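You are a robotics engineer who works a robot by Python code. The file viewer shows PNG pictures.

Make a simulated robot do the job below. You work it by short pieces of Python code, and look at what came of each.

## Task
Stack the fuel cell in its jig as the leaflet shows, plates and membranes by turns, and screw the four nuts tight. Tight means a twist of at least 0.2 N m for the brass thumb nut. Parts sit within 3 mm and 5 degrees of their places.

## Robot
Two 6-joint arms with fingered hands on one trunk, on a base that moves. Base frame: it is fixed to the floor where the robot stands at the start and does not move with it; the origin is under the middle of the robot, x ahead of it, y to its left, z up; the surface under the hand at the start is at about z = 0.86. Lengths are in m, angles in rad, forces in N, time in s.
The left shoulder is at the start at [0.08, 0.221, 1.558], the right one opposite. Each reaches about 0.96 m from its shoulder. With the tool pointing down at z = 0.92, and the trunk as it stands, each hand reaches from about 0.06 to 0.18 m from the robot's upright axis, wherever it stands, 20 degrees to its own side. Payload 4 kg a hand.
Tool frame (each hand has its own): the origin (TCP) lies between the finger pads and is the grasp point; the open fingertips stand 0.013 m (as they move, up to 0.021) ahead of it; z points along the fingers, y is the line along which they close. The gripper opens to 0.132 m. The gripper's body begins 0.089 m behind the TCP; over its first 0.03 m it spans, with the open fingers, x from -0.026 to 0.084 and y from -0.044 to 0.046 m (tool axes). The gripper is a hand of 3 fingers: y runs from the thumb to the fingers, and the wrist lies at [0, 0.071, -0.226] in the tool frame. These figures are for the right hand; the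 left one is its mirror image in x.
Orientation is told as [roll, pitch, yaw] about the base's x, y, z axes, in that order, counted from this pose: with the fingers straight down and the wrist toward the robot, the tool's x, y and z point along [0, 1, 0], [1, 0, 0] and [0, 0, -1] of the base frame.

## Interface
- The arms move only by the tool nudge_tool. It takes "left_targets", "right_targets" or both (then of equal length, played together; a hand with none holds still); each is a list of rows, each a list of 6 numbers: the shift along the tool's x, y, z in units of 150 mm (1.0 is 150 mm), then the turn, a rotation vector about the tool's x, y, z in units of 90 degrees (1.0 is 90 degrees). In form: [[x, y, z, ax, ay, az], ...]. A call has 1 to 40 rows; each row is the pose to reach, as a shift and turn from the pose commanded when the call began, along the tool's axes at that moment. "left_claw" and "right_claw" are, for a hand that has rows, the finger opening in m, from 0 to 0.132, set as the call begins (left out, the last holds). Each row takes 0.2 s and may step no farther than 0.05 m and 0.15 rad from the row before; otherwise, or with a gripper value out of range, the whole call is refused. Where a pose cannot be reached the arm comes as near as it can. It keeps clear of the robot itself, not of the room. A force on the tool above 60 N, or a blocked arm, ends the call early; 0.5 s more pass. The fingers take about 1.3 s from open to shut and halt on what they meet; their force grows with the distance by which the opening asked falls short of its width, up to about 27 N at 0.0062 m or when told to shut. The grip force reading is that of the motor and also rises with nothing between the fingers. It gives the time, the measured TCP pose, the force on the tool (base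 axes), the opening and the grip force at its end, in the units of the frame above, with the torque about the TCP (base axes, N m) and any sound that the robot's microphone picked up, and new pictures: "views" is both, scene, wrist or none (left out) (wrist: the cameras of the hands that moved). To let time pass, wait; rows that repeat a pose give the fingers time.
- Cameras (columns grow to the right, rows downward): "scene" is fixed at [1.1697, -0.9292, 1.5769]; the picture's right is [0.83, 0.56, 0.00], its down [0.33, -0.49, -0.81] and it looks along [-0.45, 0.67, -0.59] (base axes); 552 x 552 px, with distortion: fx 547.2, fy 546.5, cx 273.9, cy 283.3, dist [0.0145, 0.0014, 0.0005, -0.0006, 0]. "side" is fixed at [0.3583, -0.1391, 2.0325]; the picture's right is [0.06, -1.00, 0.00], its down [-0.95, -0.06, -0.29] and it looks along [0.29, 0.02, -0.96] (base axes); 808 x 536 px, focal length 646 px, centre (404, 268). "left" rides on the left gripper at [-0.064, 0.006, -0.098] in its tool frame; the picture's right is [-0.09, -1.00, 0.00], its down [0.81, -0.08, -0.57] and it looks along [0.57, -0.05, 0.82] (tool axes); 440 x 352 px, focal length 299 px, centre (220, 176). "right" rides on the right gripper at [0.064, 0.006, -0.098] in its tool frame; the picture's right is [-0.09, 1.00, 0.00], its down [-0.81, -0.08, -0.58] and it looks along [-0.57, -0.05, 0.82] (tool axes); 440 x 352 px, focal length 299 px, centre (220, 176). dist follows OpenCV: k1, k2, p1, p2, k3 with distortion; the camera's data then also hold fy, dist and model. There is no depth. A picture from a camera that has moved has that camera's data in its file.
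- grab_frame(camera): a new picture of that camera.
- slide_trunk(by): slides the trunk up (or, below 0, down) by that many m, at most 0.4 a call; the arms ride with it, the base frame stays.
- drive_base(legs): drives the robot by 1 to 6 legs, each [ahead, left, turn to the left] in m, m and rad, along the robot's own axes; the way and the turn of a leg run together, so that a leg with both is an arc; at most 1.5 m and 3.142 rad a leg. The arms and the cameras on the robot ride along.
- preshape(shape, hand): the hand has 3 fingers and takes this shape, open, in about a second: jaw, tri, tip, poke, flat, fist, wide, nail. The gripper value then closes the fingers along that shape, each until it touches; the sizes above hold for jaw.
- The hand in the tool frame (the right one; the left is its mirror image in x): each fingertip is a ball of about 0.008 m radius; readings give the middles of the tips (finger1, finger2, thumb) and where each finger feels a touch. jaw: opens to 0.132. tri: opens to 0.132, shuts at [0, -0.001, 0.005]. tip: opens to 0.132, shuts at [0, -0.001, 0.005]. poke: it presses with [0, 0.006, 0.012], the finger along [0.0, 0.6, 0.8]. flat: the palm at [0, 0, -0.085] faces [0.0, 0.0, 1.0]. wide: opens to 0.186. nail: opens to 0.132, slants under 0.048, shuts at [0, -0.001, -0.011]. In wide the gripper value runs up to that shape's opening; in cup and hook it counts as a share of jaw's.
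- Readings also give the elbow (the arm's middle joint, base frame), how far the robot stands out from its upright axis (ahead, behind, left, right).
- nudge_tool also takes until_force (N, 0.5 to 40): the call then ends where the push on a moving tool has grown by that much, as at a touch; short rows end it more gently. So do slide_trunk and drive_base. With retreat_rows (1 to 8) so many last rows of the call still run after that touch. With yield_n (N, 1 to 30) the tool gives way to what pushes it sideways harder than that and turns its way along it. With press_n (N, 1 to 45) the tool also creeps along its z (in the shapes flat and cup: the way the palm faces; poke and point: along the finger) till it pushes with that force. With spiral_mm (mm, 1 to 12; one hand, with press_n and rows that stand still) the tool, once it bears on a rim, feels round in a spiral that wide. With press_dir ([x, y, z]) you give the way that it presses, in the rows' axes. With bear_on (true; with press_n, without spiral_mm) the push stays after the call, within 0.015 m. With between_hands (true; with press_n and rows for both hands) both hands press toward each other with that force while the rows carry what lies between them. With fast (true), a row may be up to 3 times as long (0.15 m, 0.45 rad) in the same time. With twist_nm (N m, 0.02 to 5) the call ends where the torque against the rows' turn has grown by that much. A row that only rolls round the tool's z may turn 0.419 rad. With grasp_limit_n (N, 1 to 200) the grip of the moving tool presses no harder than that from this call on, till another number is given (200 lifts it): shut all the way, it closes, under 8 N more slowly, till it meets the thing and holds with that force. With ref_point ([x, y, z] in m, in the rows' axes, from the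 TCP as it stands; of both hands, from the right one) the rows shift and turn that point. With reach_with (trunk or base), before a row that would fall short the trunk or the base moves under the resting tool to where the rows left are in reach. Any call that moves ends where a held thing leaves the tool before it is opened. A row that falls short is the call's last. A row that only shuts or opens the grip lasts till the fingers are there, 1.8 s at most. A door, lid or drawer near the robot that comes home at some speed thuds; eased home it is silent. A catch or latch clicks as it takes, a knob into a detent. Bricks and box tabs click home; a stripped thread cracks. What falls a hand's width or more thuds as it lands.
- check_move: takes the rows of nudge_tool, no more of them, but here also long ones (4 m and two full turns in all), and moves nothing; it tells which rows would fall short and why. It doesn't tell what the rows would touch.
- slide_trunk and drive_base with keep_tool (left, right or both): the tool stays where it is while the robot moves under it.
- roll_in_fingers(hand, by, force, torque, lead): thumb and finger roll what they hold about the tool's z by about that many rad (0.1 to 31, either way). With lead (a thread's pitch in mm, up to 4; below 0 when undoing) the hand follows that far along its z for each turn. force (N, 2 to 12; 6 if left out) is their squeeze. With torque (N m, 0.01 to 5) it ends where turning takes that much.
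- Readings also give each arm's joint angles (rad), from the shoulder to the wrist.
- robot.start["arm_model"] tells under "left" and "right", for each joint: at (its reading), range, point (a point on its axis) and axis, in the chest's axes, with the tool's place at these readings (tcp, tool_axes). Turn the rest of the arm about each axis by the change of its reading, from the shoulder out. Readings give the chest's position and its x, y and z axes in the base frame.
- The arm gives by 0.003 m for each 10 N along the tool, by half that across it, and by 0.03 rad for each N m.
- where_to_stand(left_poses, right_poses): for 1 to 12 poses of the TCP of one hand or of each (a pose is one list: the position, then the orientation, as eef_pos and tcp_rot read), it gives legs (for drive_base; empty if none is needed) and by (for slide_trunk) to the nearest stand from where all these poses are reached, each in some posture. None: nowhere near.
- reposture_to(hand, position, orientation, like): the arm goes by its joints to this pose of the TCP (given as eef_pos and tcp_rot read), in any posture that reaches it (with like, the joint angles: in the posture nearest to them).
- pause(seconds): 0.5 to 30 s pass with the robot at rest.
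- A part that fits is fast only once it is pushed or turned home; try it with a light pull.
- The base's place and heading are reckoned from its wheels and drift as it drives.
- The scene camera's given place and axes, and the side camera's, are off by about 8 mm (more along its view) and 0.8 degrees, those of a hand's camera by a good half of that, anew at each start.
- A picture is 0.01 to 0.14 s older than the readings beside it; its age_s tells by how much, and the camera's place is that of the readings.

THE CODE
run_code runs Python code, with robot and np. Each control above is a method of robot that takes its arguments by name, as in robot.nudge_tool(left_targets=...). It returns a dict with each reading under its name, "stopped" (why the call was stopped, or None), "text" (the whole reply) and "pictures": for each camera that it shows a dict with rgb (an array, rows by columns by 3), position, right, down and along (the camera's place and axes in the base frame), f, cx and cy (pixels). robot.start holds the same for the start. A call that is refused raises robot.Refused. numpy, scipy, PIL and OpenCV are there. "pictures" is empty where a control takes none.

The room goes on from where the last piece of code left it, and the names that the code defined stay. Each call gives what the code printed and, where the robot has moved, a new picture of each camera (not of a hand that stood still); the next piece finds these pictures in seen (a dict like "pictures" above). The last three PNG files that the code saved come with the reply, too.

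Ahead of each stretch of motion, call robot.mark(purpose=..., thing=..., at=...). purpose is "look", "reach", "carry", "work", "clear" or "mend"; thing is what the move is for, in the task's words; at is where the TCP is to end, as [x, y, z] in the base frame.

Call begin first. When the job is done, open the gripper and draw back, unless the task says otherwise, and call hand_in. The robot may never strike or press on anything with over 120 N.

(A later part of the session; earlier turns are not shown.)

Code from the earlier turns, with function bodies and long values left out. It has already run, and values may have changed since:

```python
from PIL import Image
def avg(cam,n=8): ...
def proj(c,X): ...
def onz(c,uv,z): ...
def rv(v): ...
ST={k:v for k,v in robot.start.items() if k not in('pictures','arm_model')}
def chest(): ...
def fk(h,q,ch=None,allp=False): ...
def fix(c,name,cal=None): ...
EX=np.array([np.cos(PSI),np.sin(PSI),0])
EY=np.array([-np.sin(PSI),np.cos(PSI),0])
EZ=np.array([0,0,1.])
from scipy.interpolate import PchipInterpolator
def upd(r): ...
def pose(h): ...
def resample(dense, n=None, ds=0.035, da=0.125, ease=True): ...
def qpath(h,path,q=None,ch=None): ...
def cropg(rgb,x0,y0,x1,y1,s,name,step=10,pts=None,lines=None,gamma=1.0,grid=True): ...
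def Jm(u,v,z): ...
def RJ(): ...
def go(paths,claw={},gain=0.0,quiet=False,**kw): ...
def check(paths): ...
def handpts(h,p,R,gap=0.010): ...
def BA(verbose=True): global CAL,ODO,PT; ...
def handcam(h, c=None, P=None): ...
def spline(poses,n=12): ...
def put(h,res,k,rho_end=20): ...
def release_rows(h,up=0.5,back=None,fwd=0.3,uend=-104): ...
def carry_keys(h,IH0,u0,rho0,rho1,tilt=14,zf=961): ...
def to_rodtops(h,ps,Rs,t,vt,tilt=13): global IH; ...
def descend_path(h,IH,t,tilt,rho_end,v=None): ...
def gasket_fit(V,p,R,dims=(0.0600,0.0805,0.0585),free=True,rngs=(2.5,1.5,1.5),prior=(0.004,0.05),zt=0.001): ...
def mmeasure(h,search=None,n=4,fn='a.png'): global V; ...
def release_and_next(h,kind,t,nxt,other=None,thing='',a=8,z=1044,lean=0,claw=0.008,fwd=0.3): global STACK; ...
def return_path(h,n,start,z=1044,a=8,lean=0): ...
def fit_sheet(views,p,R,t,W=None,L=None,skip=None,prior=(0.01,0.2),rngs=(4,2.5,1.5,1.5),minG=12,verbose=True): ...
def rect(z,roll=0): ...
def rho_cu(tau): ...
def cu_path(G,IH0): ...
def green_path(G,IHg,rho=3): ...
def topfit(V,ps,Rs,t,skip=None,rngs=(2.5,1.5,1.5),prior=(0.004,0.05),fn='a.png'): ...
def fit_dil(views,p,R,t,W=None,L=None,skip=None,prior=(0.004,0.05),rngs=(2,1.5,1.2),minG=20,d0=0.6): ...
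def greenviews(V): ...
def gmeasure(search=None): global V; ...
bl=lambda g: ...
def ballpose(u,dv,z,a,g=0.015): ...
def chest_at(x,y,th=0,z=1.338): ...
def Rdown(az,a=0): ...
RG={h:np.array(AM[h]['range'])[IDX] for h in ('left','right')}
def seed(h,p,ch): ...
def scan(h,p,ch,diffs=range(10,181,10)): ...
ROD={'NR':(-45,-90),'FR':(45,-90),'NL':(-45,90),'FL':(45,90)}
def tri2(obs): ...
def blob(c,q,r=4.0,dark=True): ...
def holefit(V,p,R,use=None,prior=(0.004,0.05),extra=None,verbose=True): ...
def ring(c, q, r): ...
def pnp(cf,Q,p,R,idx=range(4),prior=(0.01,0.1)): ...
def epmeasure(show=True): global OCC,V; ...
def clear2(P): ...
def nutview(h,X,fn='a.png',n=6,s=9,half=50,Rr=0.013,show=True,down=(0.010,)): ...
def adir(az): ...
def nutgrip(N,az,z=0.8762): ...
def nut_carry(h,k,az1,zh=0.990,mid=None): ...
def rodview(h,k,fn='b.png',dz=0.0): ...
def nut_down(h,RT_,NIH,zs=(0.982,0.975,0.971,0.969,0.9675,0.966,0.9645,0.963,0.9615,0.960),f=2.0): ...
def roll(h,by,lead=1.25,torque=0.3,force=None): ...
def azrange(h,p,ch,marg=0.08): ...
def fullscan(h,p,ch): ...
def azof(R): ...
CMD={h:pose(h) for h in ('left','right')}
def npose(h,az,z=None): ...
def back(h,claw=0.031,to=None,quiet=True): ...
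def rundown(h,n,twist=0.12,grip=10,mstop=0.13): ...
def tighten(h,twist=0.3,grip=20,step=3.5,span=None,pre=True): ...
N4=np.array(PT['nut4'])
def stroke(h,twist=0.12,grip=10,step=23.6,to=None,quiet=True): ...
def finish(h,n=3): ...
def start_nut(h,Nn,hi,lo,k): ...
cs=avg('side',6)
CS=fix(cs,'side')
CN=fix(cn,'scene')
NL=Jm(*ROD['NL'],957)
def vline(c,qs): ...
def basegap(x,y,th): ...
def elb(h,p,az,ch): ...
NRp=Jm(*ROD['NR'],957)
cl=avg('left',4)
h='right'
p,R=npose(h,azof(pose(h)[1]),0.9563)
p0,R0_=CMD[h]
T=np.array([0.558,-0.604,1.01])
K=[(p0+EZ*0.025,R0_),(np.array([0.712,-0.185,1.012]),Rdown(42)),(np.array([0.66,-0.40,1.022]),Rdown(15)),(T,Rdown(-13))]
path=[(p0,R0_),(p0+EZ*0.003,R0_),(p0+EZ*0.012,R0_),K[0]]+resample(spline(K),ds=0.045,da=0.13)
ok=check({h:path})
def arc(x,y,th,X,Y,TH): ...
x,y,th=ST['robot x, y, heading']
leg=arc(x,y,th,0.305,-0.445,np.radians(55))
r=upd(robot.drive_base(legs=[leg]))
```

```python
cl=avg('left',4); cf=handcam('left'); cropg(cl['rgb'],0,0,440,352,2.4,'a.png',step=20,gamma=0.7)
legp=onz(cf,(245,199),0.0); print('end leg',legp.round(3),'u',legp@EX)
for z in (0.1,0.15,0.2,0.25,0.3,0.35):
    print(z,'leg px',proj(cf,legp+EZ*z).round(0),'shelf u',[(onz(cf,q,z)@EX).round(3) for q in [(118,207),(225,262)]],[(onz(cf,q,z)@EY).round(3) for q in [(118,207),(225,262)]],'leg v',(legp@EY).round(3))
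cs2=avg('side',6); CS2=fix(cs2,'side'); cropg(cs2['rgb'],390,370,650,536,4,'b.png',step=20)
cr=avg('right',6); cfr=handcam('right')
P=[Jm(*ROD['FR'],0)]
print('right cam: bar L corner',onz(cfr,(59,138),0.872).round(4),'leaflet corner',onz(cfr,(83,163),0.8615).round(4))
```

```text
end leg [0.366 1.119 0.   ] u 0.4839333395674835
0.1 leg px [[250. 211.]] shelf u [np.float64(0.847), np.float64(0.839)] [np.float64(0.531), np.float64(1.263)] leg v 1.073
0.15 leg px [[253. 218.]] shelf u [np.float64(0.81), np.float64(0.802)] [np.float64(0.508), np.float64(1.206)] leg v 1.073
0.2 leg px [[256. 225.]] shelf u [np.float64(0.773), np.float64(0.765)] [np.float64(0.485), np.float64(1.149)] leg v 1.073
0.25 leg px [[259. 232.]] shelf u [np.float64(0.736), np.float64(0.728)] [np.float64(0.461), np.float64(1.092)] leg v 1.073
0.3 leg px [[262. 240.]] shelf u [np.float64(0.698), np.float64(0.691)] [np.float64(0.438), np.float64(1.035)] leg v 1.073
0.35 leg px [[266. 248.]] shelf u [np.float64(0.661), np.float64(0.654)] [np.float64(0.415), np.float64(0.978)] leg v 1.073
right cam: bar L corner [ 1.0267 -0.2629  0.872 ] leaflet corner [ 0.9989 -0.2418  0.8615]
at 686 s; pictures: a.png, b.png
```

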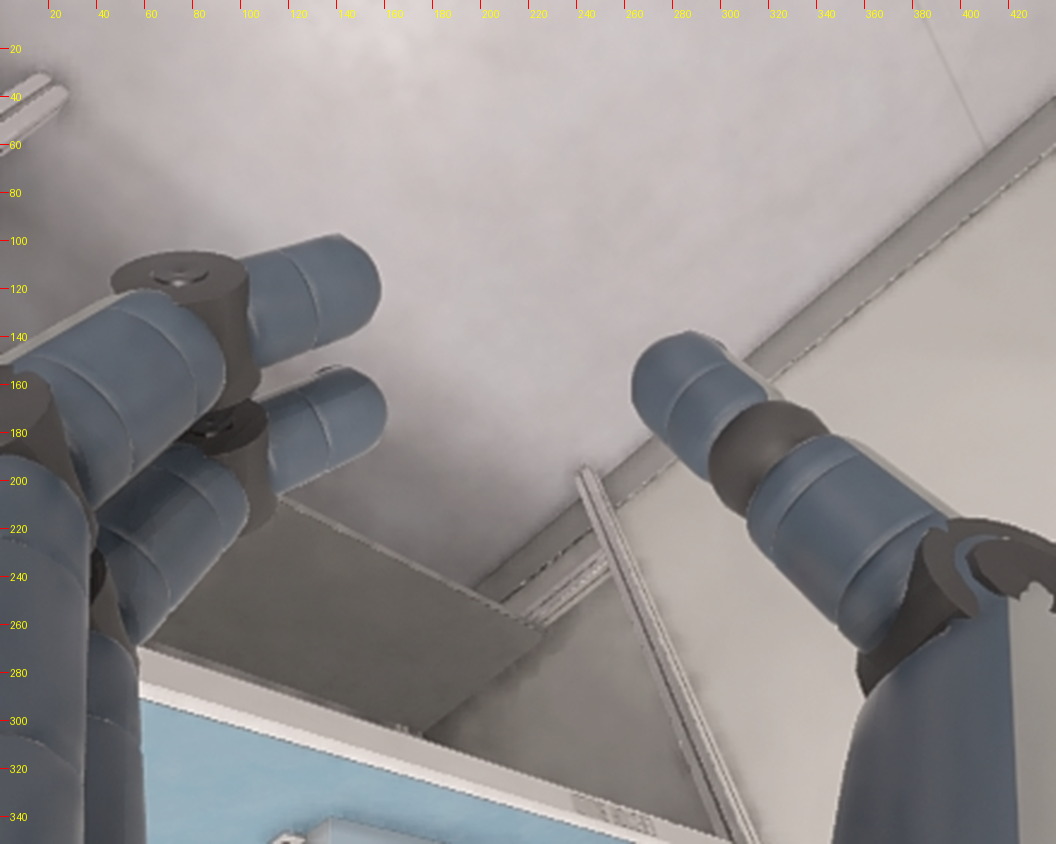

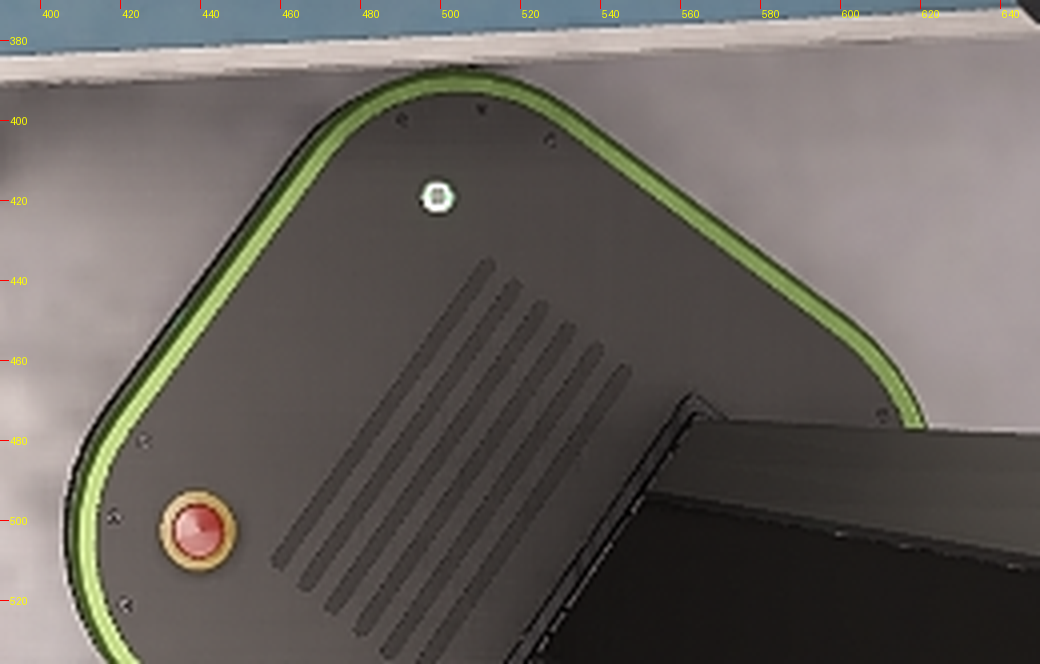

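```python
for (x,y) in [(0.39,-0.45),(0.40,-0.45),(0.40,-0.44),(0.395,-0.46),(0.385,-0.44)]:
    ch=(np.array([x+0.001,y,1.5775]),rv(EZ*0.987))
    print((x,y),'gap %.3f'%basegap(x,y,0.987),'N4',azrange('right',N4+EZ*0.0005,ch),elb('right',N4,40,ch),'NL',azrange('right',NL,ch),fullscan('right',NL,ch),'NR',azrange('right',NRp,ch))
```

```text
(0.39, -0.45) gap 0.114 N4 ([(24, 'j5'), (84, 'reach')], 60) (array([ 0.77,  0.42,  0.8 ,  0.5 , -0.65,  2.35]), np.float64(0.0)) NL ([(102, 'j5'), (243, 'j4')], 141) wrist margin 0.07 elbow min 0.49 err 0.0000 j3 2.16 NR ([(99, 'j5'), (195, 'j4')], 96)
(0.4, -0.45) gap 0.108 N4 ([(24, 'j5'), (93, 'reach')], 69) (array([ 0.76,  0.38,  0.86,  0.49, -0.67,  2.37]), np.float64(0.0)) NL ([(103, 'j5'), (244, 'j4')], 141) wrist margin 0.07 elbow min 0.49 err 0.0000 j3 2.16 NR ([(101, 'j5'), (197, 'j4')], 96)
(0.4, -0.44) gap 0.100 N4 ([(23, 'j5'), (92, 'reach')], 69) (array([ 0.78,  0.38,  0.88,  0.5 , -0.68,  2.35]), np.float64(0.0)) NL ([(103, 'j5'), (229, 'j4')], 126) wrist margin 0.01 elbow min 0.62 err 0.0000 j3 2.16 NR ([(101, 'j5'), (197, 'j4')], 96)
(0.395, -0.46) gap 0.120 N4 ([(25, 'j5'), (88, 'reach')], 63) (array([ 0.74,  0.41,  0.82,  0.48, -0.65,  2.38]), np.float64(0.0)) NL ([(103, 'j5'), (262, 'reach')], 159) wrist margin 0.15 elbow min -0.91 err 0.0018 j3 0.33 NR ([(100, 'j5'), (196, 'j4')], 96)
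(0.385, -0.44) gap 0.108 N4 ([(23, 'j5'), (80, 'reach')], 57) (array([ 0.79,  0.44,  0.78,  0.53, -0.65,  2.31]), np.float64(0.0)) NL ([(101, 'j5'), (227, 'j4')], 126) wrist margin 0.01 elbow min 0.63 err 0.0000 j3 2.16 NR ([(98, 'j5'), (194, 'j4')], 96)
at 686 s; pictures: none, as the robot has not moved
```

```python
print(ST['clock'],ST['robot x, y, heading'])
x,y,th=ST['robot x, y, heading']
if abs(x-0.3096)<0.002:
    leg=arc(x,y,th,0.395,-0.450,th); print(leg)
    robot.mark(purpose='reach',thing='fourth thumb nut',at=[1.158,-0.353,0.876])
    r=upd(robot.drive_base(legs=[leg])); print(r['text'])
    for k in('left','right'): CMD[k]=pose(k)
```

```text
686.2 [0.3096, -0.4434, 0.987]
[0.04156521018087808, -0.07489361322983044, 0.0]
clock: 688.2
left_eef_pos: [0.1448, 0.08, 1.0895]
left_tcp_rot: [0.002, 0.208, -0.739]
left_ft_force: [0.0, 0.2, -0.7]
left_moment: [0.01, -0.01, 0.01]
left_finger_gap: 0.041
left_grip_force: 0.1
left_shape: jaw
left_fingertips: [[-0.0125, 0.0292, 0.0063], [0.0125, 0.0282, 0.0051], [-0.0002, -0.0292, 0.0041]]
left_joint angles: [0.672, -0.272, 0.0, 2.222, -0.593, -1.253, -2.421]
left_elbow: [0.2623, -0.3264, 1.2068]
right_eef_pos: [1.0269, -0.4073, 1.0127]
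right_tcp_rot: [0.003, -0.005, -2.388]
right_ft_force: [0.6, -0.6, -0.4]
right_moment: [-0.02, -0.01, 0.03]
right_finger_gap: 0.0418
right_grip_force: 0.0
right_shape: tip
right_fingertips: [[0.0122, 0.0284, 0.0048], [-0.0133, 0.027, 0.0053], [0.0007, -0.0285, 0.0042]]
right_joint angles: [0.846, -0.065, 0.0, 1.854, 0.401, -1.218, 2.501]
right_elbow: [0.6346, -0.5063, 1.2012]
trunk travel left (down, up): [-0.83, 0.01]
robot x, y, heading: [0.3938, -0.4534, 0.984]
stands out: [0.453, 0.29, 0.563, 0.59]
chest position: [0.3948, -0.4511, 1.5774]
chest axes: [[0.5486, 0.8361, -0.0002], [-0.8361, 0.5486, -0.0013], [-0.001, 0.0009, 1.0]]
at 688 s; pictures: scene, right, left, side
```

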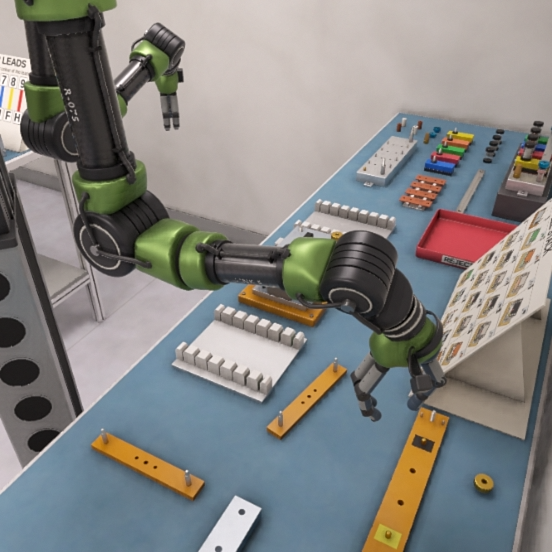

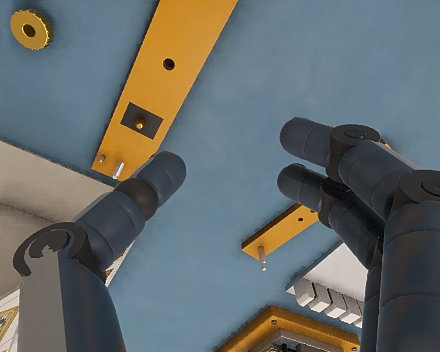

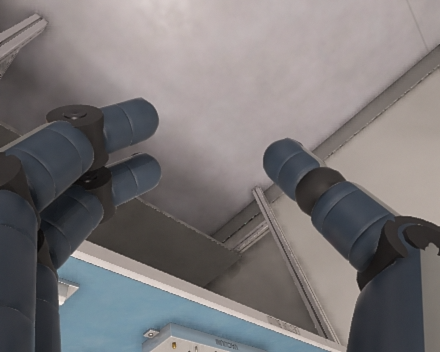

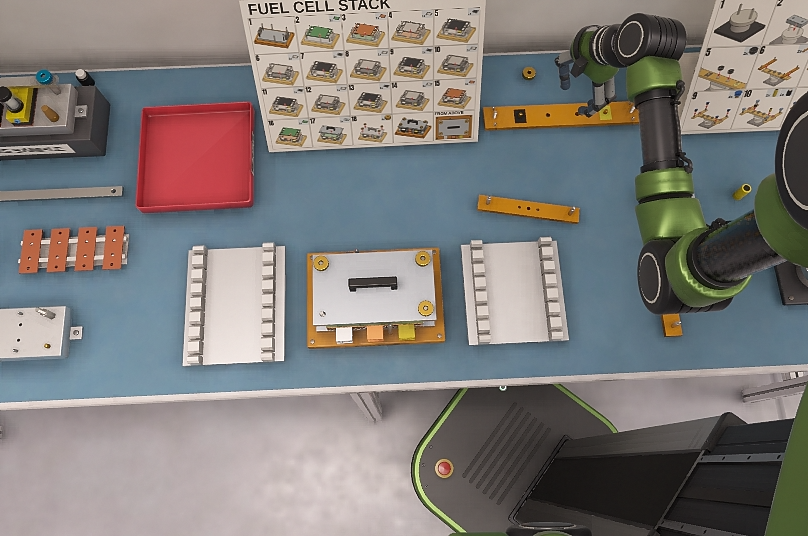

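```python
h='right'; cr=avg(h,8); cfr=handcam(h)
q,ax=ring(cr,(29.5,31.5),6.0); N4n=onz(cfr,q,0.8757); print(q,ax,N4n,(N4n-N4)*1000)
print({k:np.round(v,4) for k,v in PT.items() if 'bolt' in k or 'bp' in k})
qb=proj(cfr,PT['boltFR'])[0]; print(qb)
cropg(cr['rgb'],0,0,80,70,10,'a.png',pts=[q,proj(cfr,N4)[0]])
cropg(cr['rgb'],220,290,370,352,6,'b.png',pts=[qb,proj(cfr,PT['bpFR'])[0]],gamma=0.7)
cs2=avg('side',6); cn2=avg('scene',6)
print(CMD[h][0],azof(CMD[h][1]))
```

```text
[29.2621 30.7049] (9.913567543029785, 14.735708236694336) [ 1.1608 -0.3441  0.8757] [ 3.1257  9.2953 -0.0062]
{'boltNL': array([0.5692, 0.0349, 0.8831]), 'boltFL': array([0.7276, 0.052 , 0.8831]), 'boltFR': array([ 0.7524, -0.1759,  0.883 ]), 'boltNR': array([ 0.5937, -0.1932,  0.8831]), 'bpFR': array([ 0.7354, -0.1696,  0.8937]), 'bpFL': array([0.7121, 0.0416, 0.8937]), 'bpNR': array([ 0.6094, -0.1834,  0.8937]), 'bpNL': array([0.587 , 0.0279, 0.8936])}
[275.4259 321.0022]
[ 1.0269 -0.4073  1.0127] 43.177678522759415
at 688 s; pictures: a.png, b.png
```

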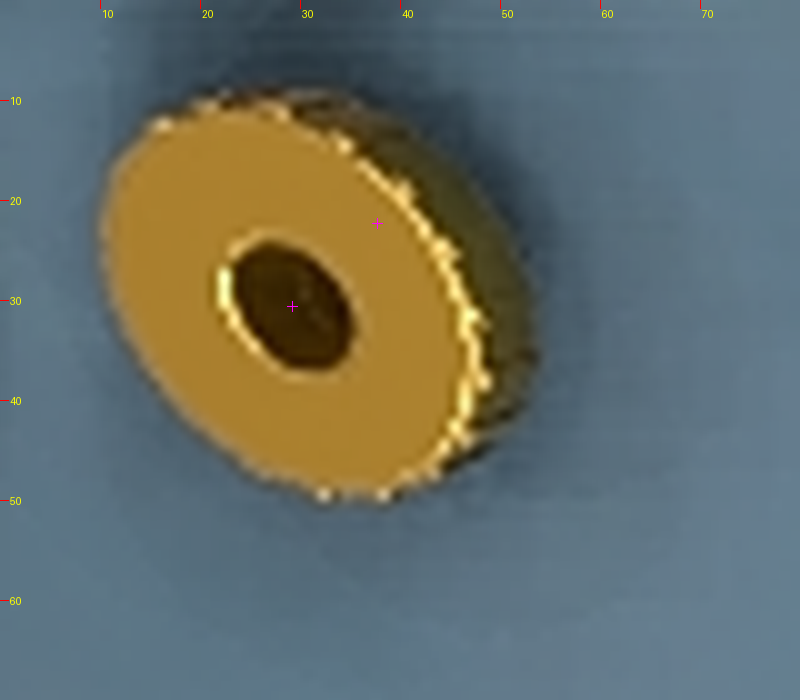

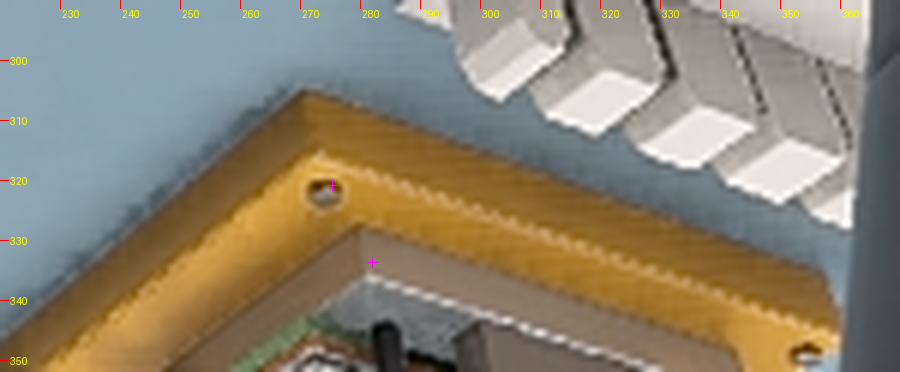

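```python
h='right'; N4g=np.array([1.160,-0.346,0.8757]); AZ4=40
H=N4g-EX*0.018; H[2]=0.922
p,R=CMD[h]; K=[(p,R),(np.r_[(p+(H-p)*0.6)[:2],0.975],Rdown(41.5)),(H,Rdown(AZ4))]
path=resample(spline(K),ds=0.035); print(qpath(h,path).round(2)[[0,-1]])
if check({h:path}):
    robot.mark(purpose='reach',thing='fourth thumb nut',at=[1.160,-0.346,0.876])
    r=go({h:path},claw={h:0.038})
    Nh=nutview(h,N4g)
```

```text
[[ 0.83 -0.03  1.81  0.39 -1.2   2.52  0.  ]
 [ 0.75  0.3   1.13  0.39 -0.83  2.51  0.  ]]
every row is in reach
t 690.1 stopped: None
  right J [ 451.5 -328.5  919.3] err [ 2.7 -1.3 -2.7] [0.16 0.18 0.08] F [-0.2, 0.1, 0.4] M [0.0, -0.01, -0.01] gap 0.0368 grip 0.1 q [ 0.76  0.29  1.15  0.4  -0.84  2.5 ]
hole px [197.9 115.5] dia mm [8.2 9.4] offset from expected (mm, world) [-0.8  4.1  0. ]
at 690 s; pictures: scene, right, side, a.png
```

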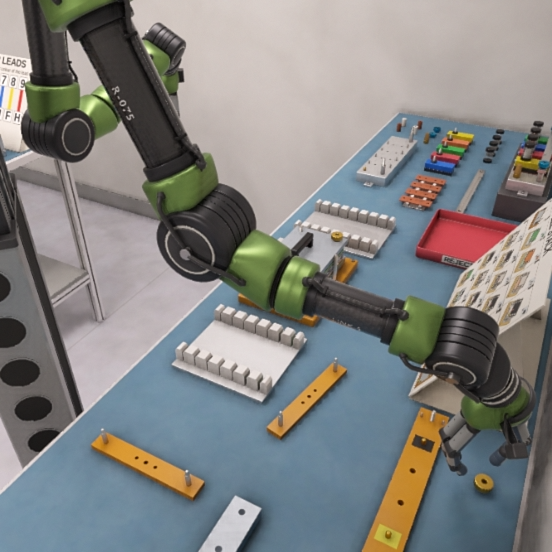

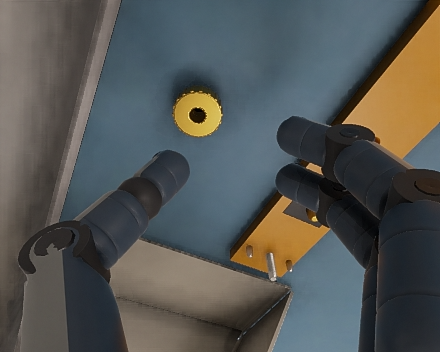

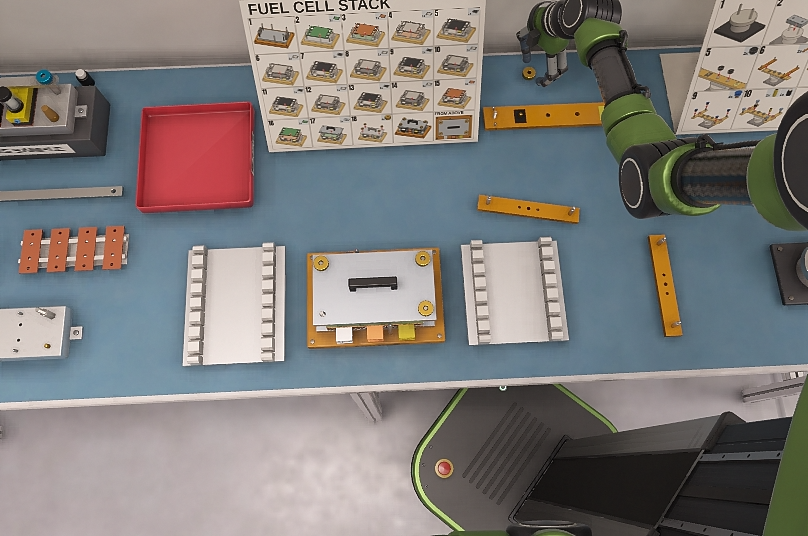

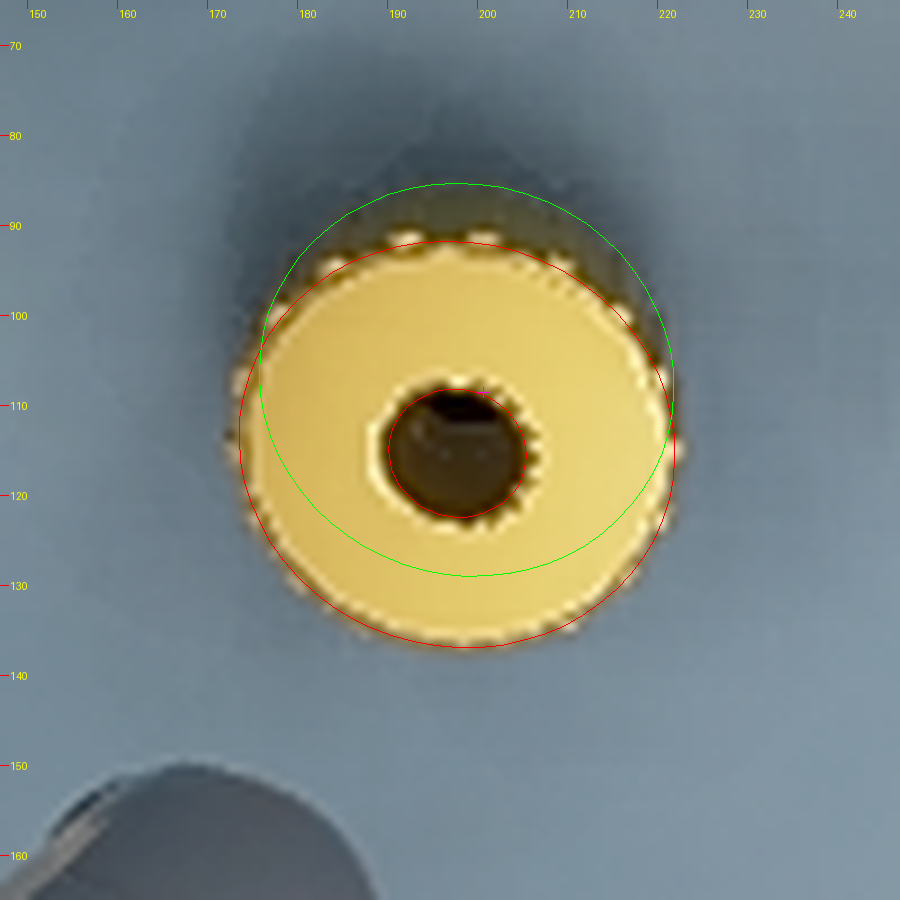

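```python
CMD[h]=pose(h); print(CMD[h][0],azof(CMD[h][1]),CMD[h][1][:,2], fk(h,ST[h+'_joint angles'])[0])
Nh=nutview(h,Nh,show=False); print(Nh)
c=avg(h,6); cf=handcam(h); cropg(c['rgb'],0,0,160,260,4,'a.png',step=20,gamma=0.8)
for q in [(121,0),(57,222),(101,0),(46,222)]: print(q,((onz(cf,q,0.8615)-Nh)@EX*1000).round(1))
for az in (30,35,40,45):
    G=nutgrip(Nh,az,0.8764); P=handpts(h,*G,gap=0.038); print(az,(((P[:,:3]-Nh)@EX+P[:,3])*1000).max().round(1), qpath(h,[G]).round(2))
```

```text
[ 1.1449 -0.3489  0.9193] 40.08370642905297 [-0.0033  0.0024 -1.    ] [ 1.1433 -0.3526  0.9217]
hole px [197.9 115.5] dia mm [8.2 9.4] offset from expected (mm, world) [ 3.2 -2.   0. ]
[ 1.1623 -0.3438  0.8757]
(121, 0) 54.9
(57, 222) 52.8
(101, 0) 63.1
(46, 222) 59.9
30 61.1 [[ 0.72  0.41  0.83  0.3  -0.58  2.69  0.  ]]
35 58.9 [[ 0.73  0.42  0.82  0.4  -0.61  2.53  0.  ]]
40 56.5 [[ 0.75  0.43  0.8   0.49 -0.64  2.38  0.  ]]
45 60.5 [[ 0.76  0.44  0.78  0.56 -0.68  2.24  0.  ]]
at 690 s; pictures: a.png
```

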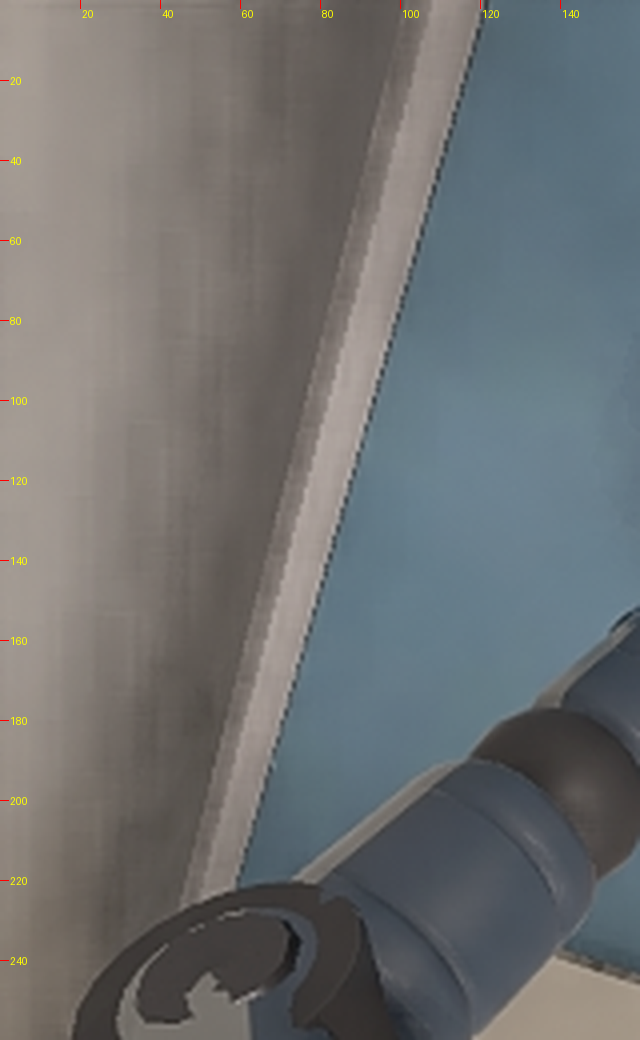

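```python
p,R=CMD[h]; G=nutgrip(Nh,AZ4,0.8775)
path=[(np.r_[(p+(G[0]-p)*0.45)[:2],0.913],G[1]),(np.r_[(p+(G[0]-p)*0.9)[:2],0.903],G[1]),(np.r_[G[0][:2],0.892],G[1]),(np.r_[G[0][:2],0.883],G[1]),G]
r=go({h:path})
Nh2=nutview(h,Nh); print(Nh2, pose(h)[0])
```

```text
t 691.6 stopped: None
  right J [ 470.7 -323.7  878.6] err [0.3 0.9 1.1] [0.13 0.22 0.08] F [1.3, 0.3, -0.4] M [0.01, 0.0, 0.0] gap 0.0368 grip 0.1 q [ 0.75  0.4   0.85  0.48 -0.67  2.39]
hole px [233.2 164.2] dia mm [7.5 9.2] offset from expected (mm, world) [ 2.4 -1.1  0. ]
[ 1.1647 -0.345   0.8757] [ 1.1635 -0.3421  0.8786]
at 692 s; pictures: scene, right, side, a.png
```

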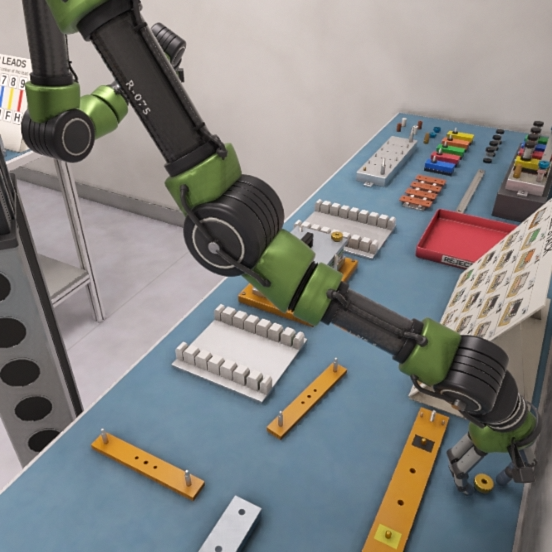

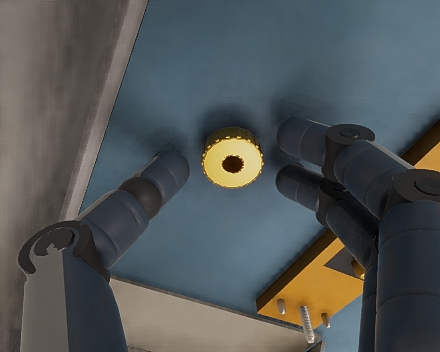

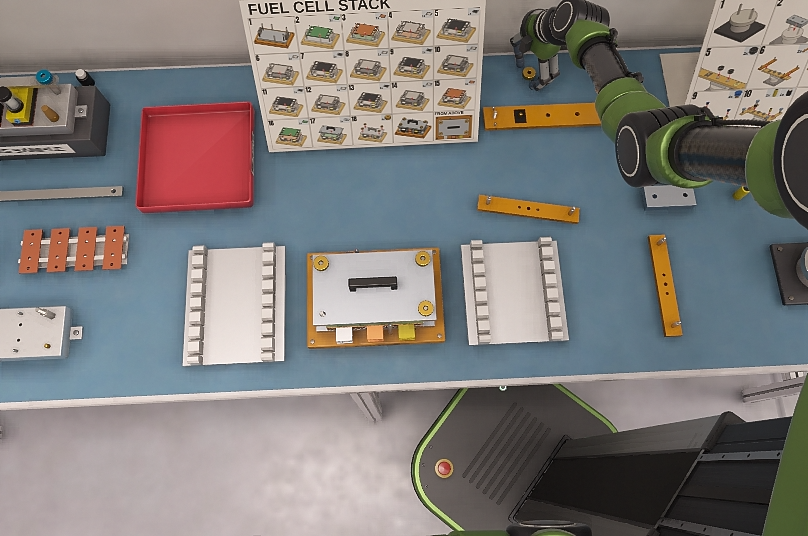

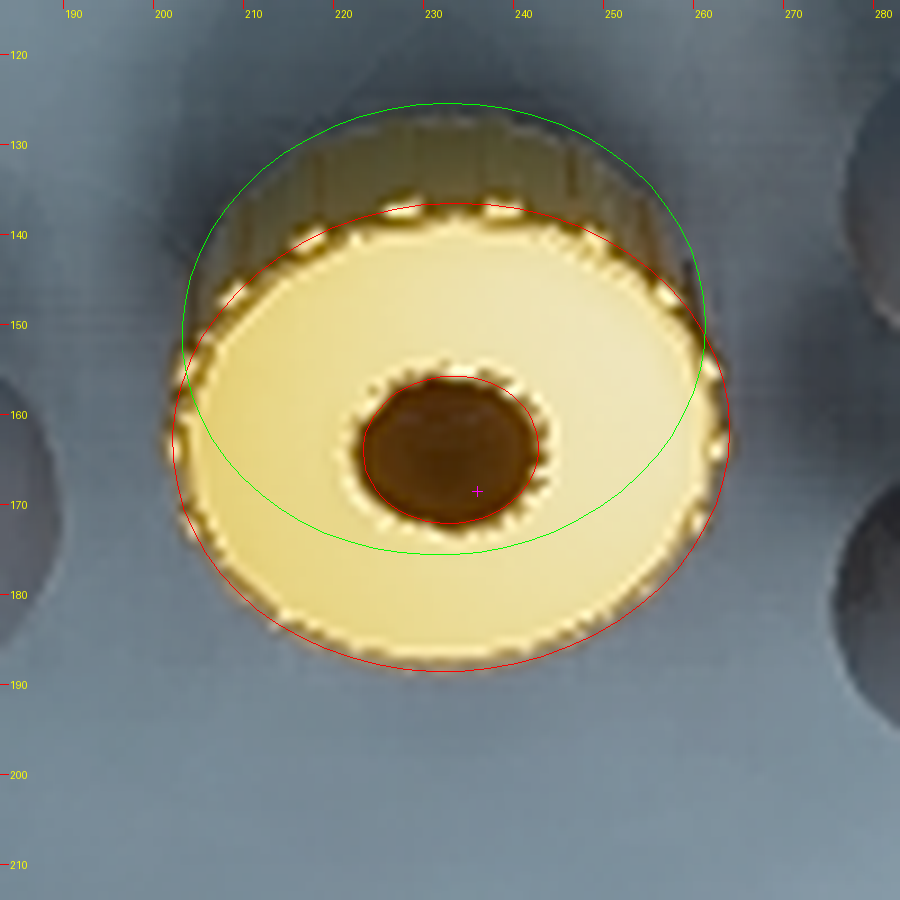

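```python
G=nutgrip(Nh2+np.array([-0.0002,0.0003,0]),AZ4,0.8759)
r=go({h:[G]})
Nh3=nutview(h,Nh2,show=False); print(Nh3,pose(h)[0])
if np.linalg.norm((Nh3-Nh2)[:2])<0.0016 and abs(r['right_ft_force'][2])<3:
    r=go({h:[G]*3},claw={h:0.0},grasp_limit_n=10)
    p,R=CMD[h]; Nn=nutview(h,p+R@np.array([0,0.0012,0.0006]))
```

```text
t 692.4 stopped: None
  right J [ 471.3 -325.1  877.1] err [-1.2  0.6  1.2] [0.13 0.22 0.08] F [-0.9, 0.4, 0.9] M [-0.04, -0.02, -0.01] gap 0.0368 grip 0.1 q [ 0.75  0.42  0.82  0.49 -0.66  2.38]
hole px [238.1 169.6] dia mm [7.3 9.1] offset from expected (mm, world) [-0.5 -0.6  0. ]
[ 1.1642 -0.3456  0.8757] [ 1.1642 -0.3434  0.8771]
t 694.0 stopped: None
  right J [ 471.3 -324.9  877.3] err [-1.1  0.8  1.4] [0.13 0.22 0.08] F [-0.2, 0.4, -0.2] M [-0.02, -0.02, 0.0] gap 0.0165 grip 7.2 q [ 0.75  0.42  0.82  0.49 -0.66  2.38]
  | right_touch: [[0.008, 0.011, 0.0045], [-0.0084, 0.013, 0.0048], [-0.0014, -0.0101, 0.0039]]
hole px [238.2 169.7] dia mm [7.3 9. ] offset from expected (mm, world) [-0.5 -0.7  0. ]
at 694 s; pictures: scene, right, side, a.png
```

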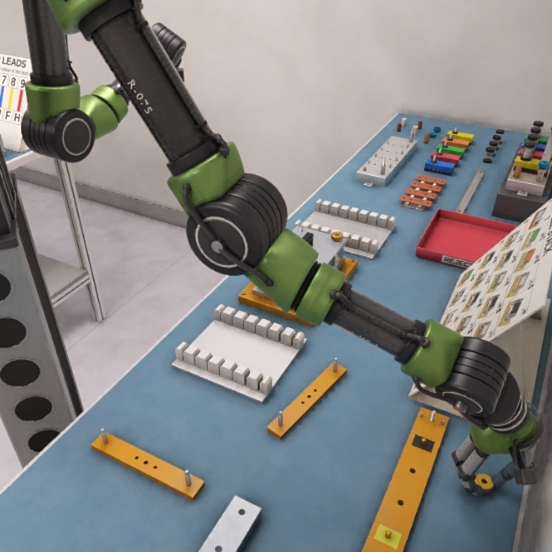

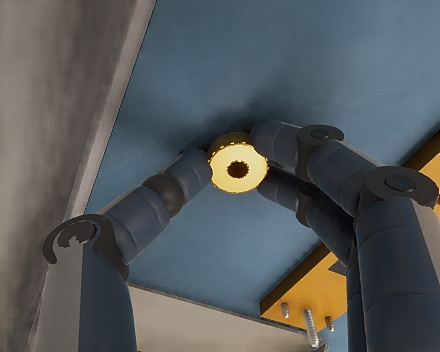

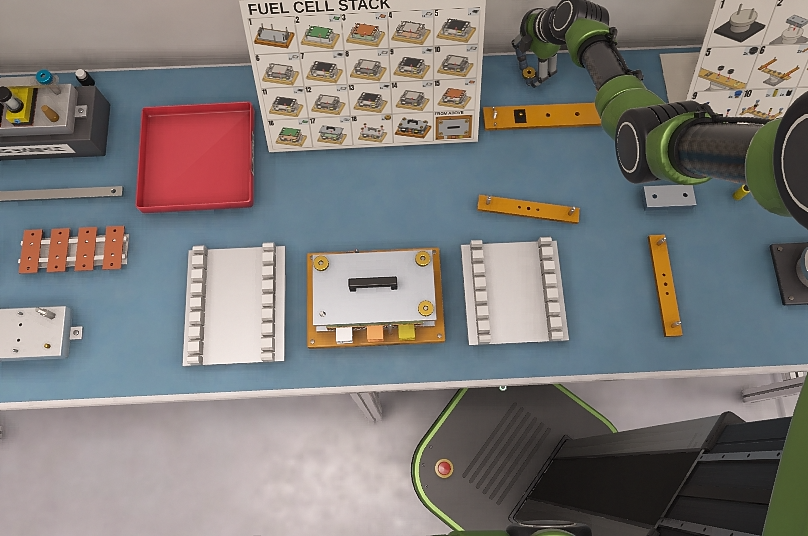

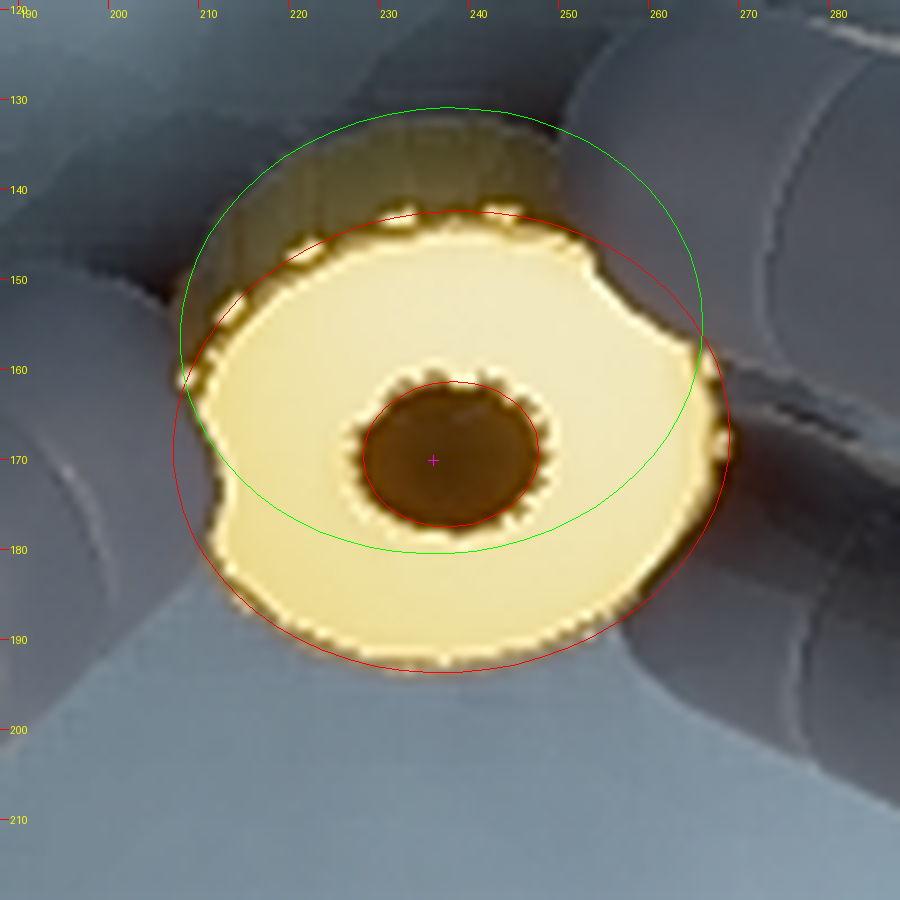

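```python
ch=chest(); print(azrange(h,NL,ch),azrange(h,NL+EZ*0.033,ch),fullscan(h,NL,ch)); print(scan(h,NL,ch,range(10,171,10)))
def azspline(keys,n=12):
    X=np.array(keys,float); d=np.r_[0,np.cumsum([max(np.linalg.norm(b[:3]-a[:3])+0.1*np.radians(abs(b[3]-a[3])),1e-5)**0.7 for a,b in zip(X[:-1],X[1:])])]
    f=PchipInterpolator(d,X); ts=np.r_[np.concatenate([np.linspace(a,b,n,endpoint=False) for a,b in zip(d[:-1],d[1:])]),d[-1]]
    return [(x[:3],Rdown(x[3])) for x in f(ts)]
HI4,LO4=226,108
p,R=CMD[h]; T=Jm(*ROD['NL'],0)+np.array([0.001,0.002,0])+adir(HI4)*0.0012; T[2]=0.990
keys=[[*p,40],[*(p+EZ*0.008),40],[p[0]-0.012,p[1]-0.002,0.920,41],[1.06,-0.355,0.965,55],[0.92,-0.325,0.995,85],[0.78,-0.21,1.012,130],[0.665,-0.06,1.018,185],[T[0]+0.006,T[1]-0.008,1.002,HI4],[*T,HI4]]
D=azspline(keys); path=[D[6],D[12]]+resample(D[12:],ds=0.042,da=0.138)[1:]
print(len(path)); Q=qpath(h,path); print(Q.round(2)[::3]); print('margin',np.minimum(Q[:,:6]-RG[h][:,0],RG[h][:,1]-Q[:,:6]).min(0).round(2))
lf=[]
for P_,R_ in path:
    P=handpts(h,P_,R_,0.017); u=P[:,:3]@EX; v=P[:,:3]@EY
    c0=np.array([0.995,-0.232,0]); du=np.maximum(c0@EX-u,0); dv=np.maximum(c0@EY-v,0); lf.append((np.hypot(du,dv)-P[:,3]).min())
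print('leaflet footprint clearance',np.min(lf).round(3),'stack',min(clear2(handpts(h,P_,R_,0.017)) for P_,R_ in path))
check({h:path})
```

```text
([(103, 'j5'), (244, 'j4')], 141) ([(103, 'j5'), (214, 'j4')], 111) wrist margin 0.07 elbow min 0.48 err 0.0000 j3 2.16
az 92 | 101:0.11(5) 111:0.36(5) 121:0.58(5) 131:0.79(5) 141:0.82(4) 151:0.72(4) 161:0.62(4) 171:0.52(4) 181:0.43(4) 191:0.34(4) 201:0.27(4) 211:0.20(4) 221:0.15(4) 231:0.11(4) 241:0.09(4) 251:0.08(4) 261:0.07(4)
29
[[ 0.75  0.43  0.81  0.48 -0.65  2.39  0.  ]
 [ 0.75  0.2   1.34  0.43 -0.98  2.43  0.  ]
 [ 0.72 -0.06  1.76  0.55 -1.26  2.19  0.  ]
 [ 0.58 -0.21  1.95  0.63 -1.44  2.    0.  ]
 [ 0.31 -0.23  1.99  0.66 -1.55  1.91  0.  ]
 [ 0.04 -0.14  1.93  0.69 -1.65  1.82  0.  ]
 [-0.18  0.03  1.76  0.71 -1.77  1.68  0.  ]
 [-0.33  0.22  1.53  0.71 -1.9   1.46  0.  ]
 [-0.43  0.38  1.29  0.63 -2.03  1.15  0.  ]
 [-0.52  0.55  0.97  0.49 -2.05  0.81  0.  ]]
margin [ 1.12  0.92  0.57  2.15 -0.07  0.52]
leaflet footprint clearance 0.054 stack (26.3, 'handle')
right hand would fall short: row 25, 26, 27, 28 (row 25: joint 5 at its end (1 is at the shoulder); short by 0.005 m and 0.052 rad; another posture of the arm reaches the last pose; with reach_with the robot looks for a place from which the rows are in reach)
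right fingertips at the last pose, as now bent (base frame): [[0.608, 0.037, 0.985], [0.627, 0.021, 0.984], [0.594, 0.004, 0.986]]
at 694 s; pictures: scene, side
```

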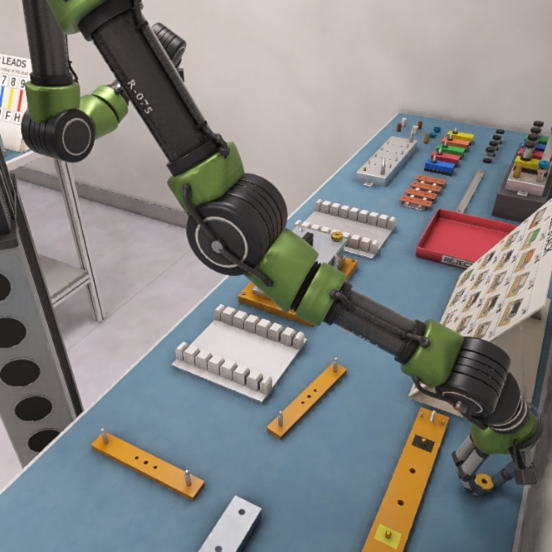

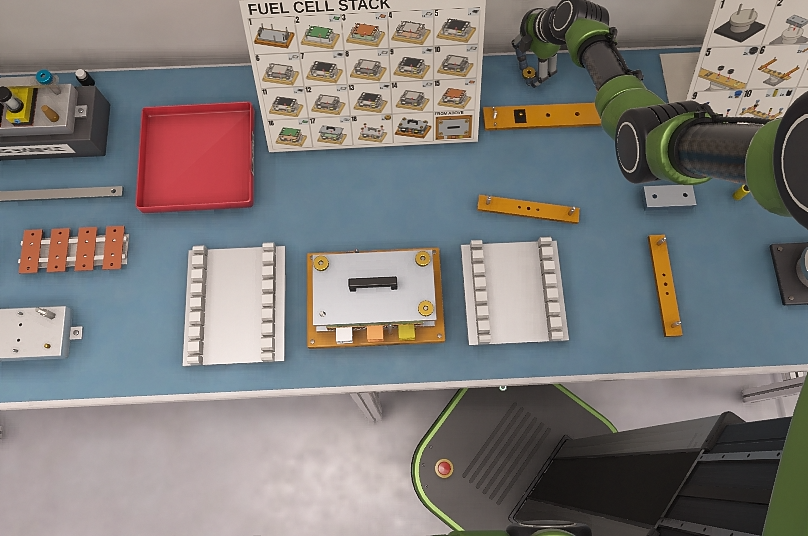

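```python
AZ1=204
T=Jm(*ROD['NL'],0)+np.array([0.001,0.002,0])+adir(AZ1)*0.0012; T[2]=0.990
keys=[[*p,40],[*(p+EZ*0.008),40],[p[0]-0.012,p[1]-0.002,0.920,41],[1.06,-0.355,0.965,52],[0.92,-0.325,0.995,78],[0.78,-0.21,1.012,118],[0.665,-0.06,1.015,168],[T[0]+0.006,T[1]-0.008,1.001,AZ1-3],[*T,AZ1]]
D=azspline(keys); path=[D[6],D[12]]+resample(D[12:],ds=0.042,da=0.135)[1:]
Q=qpath(h,path); print(len(path),'margin',np.minimum(Q[:,:6]-RG[h][:,0],RG[h][:,1]-Q[:,:6]).min(0).round(2),min(clear2(handpts(h,P_,R_,0.017)) for P_,R_ in path))
if check({h:path}):
    robot.mark(purpose='carry',thing='fourth thumb nut',at=[0.607,0.016,0.962])
    r=go({h:path})
    p,R=CMD[h]; Nn=nutview(h,p+R@np.array([0,0.0012,0.0006])); NIH=R.T@(Nn-p); print(NIH)
    c,cf=rodview(h,'NL')
```

```text
27 margin [1.12 0.89 0.54 2.15 0.14 0.52] (22.0, 'handle')
every row is in reach
t 700.7 stopped: None
  right J [-45.8  94.9 990. ] err [-0.9  3.4  0. ] [-0.08 -0.33 -0.05] F [0.3, -0.2, -0.8] M [0.02, 0.04, 0.0] gap 0.0169 grip 9.8 q [-0.5   0.5   1.04  0.63 -1.86  1.16]
  | right_touch: [[0.0077, 0.0107, 0.0045], [-0.0073, 0.0128, 0.005], [-0.0007, -0.0102, 0.0031]]
hole px [238.1 169.7] dia mm [7.  8.7] offset from expected (mm, world) [0.6 0.5 0. ]
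[0.0002 0.002  0.0006]
rod expected px [229.94 133.15]
at 701 s; pictures: scene, right, side, a.png, b.png
```

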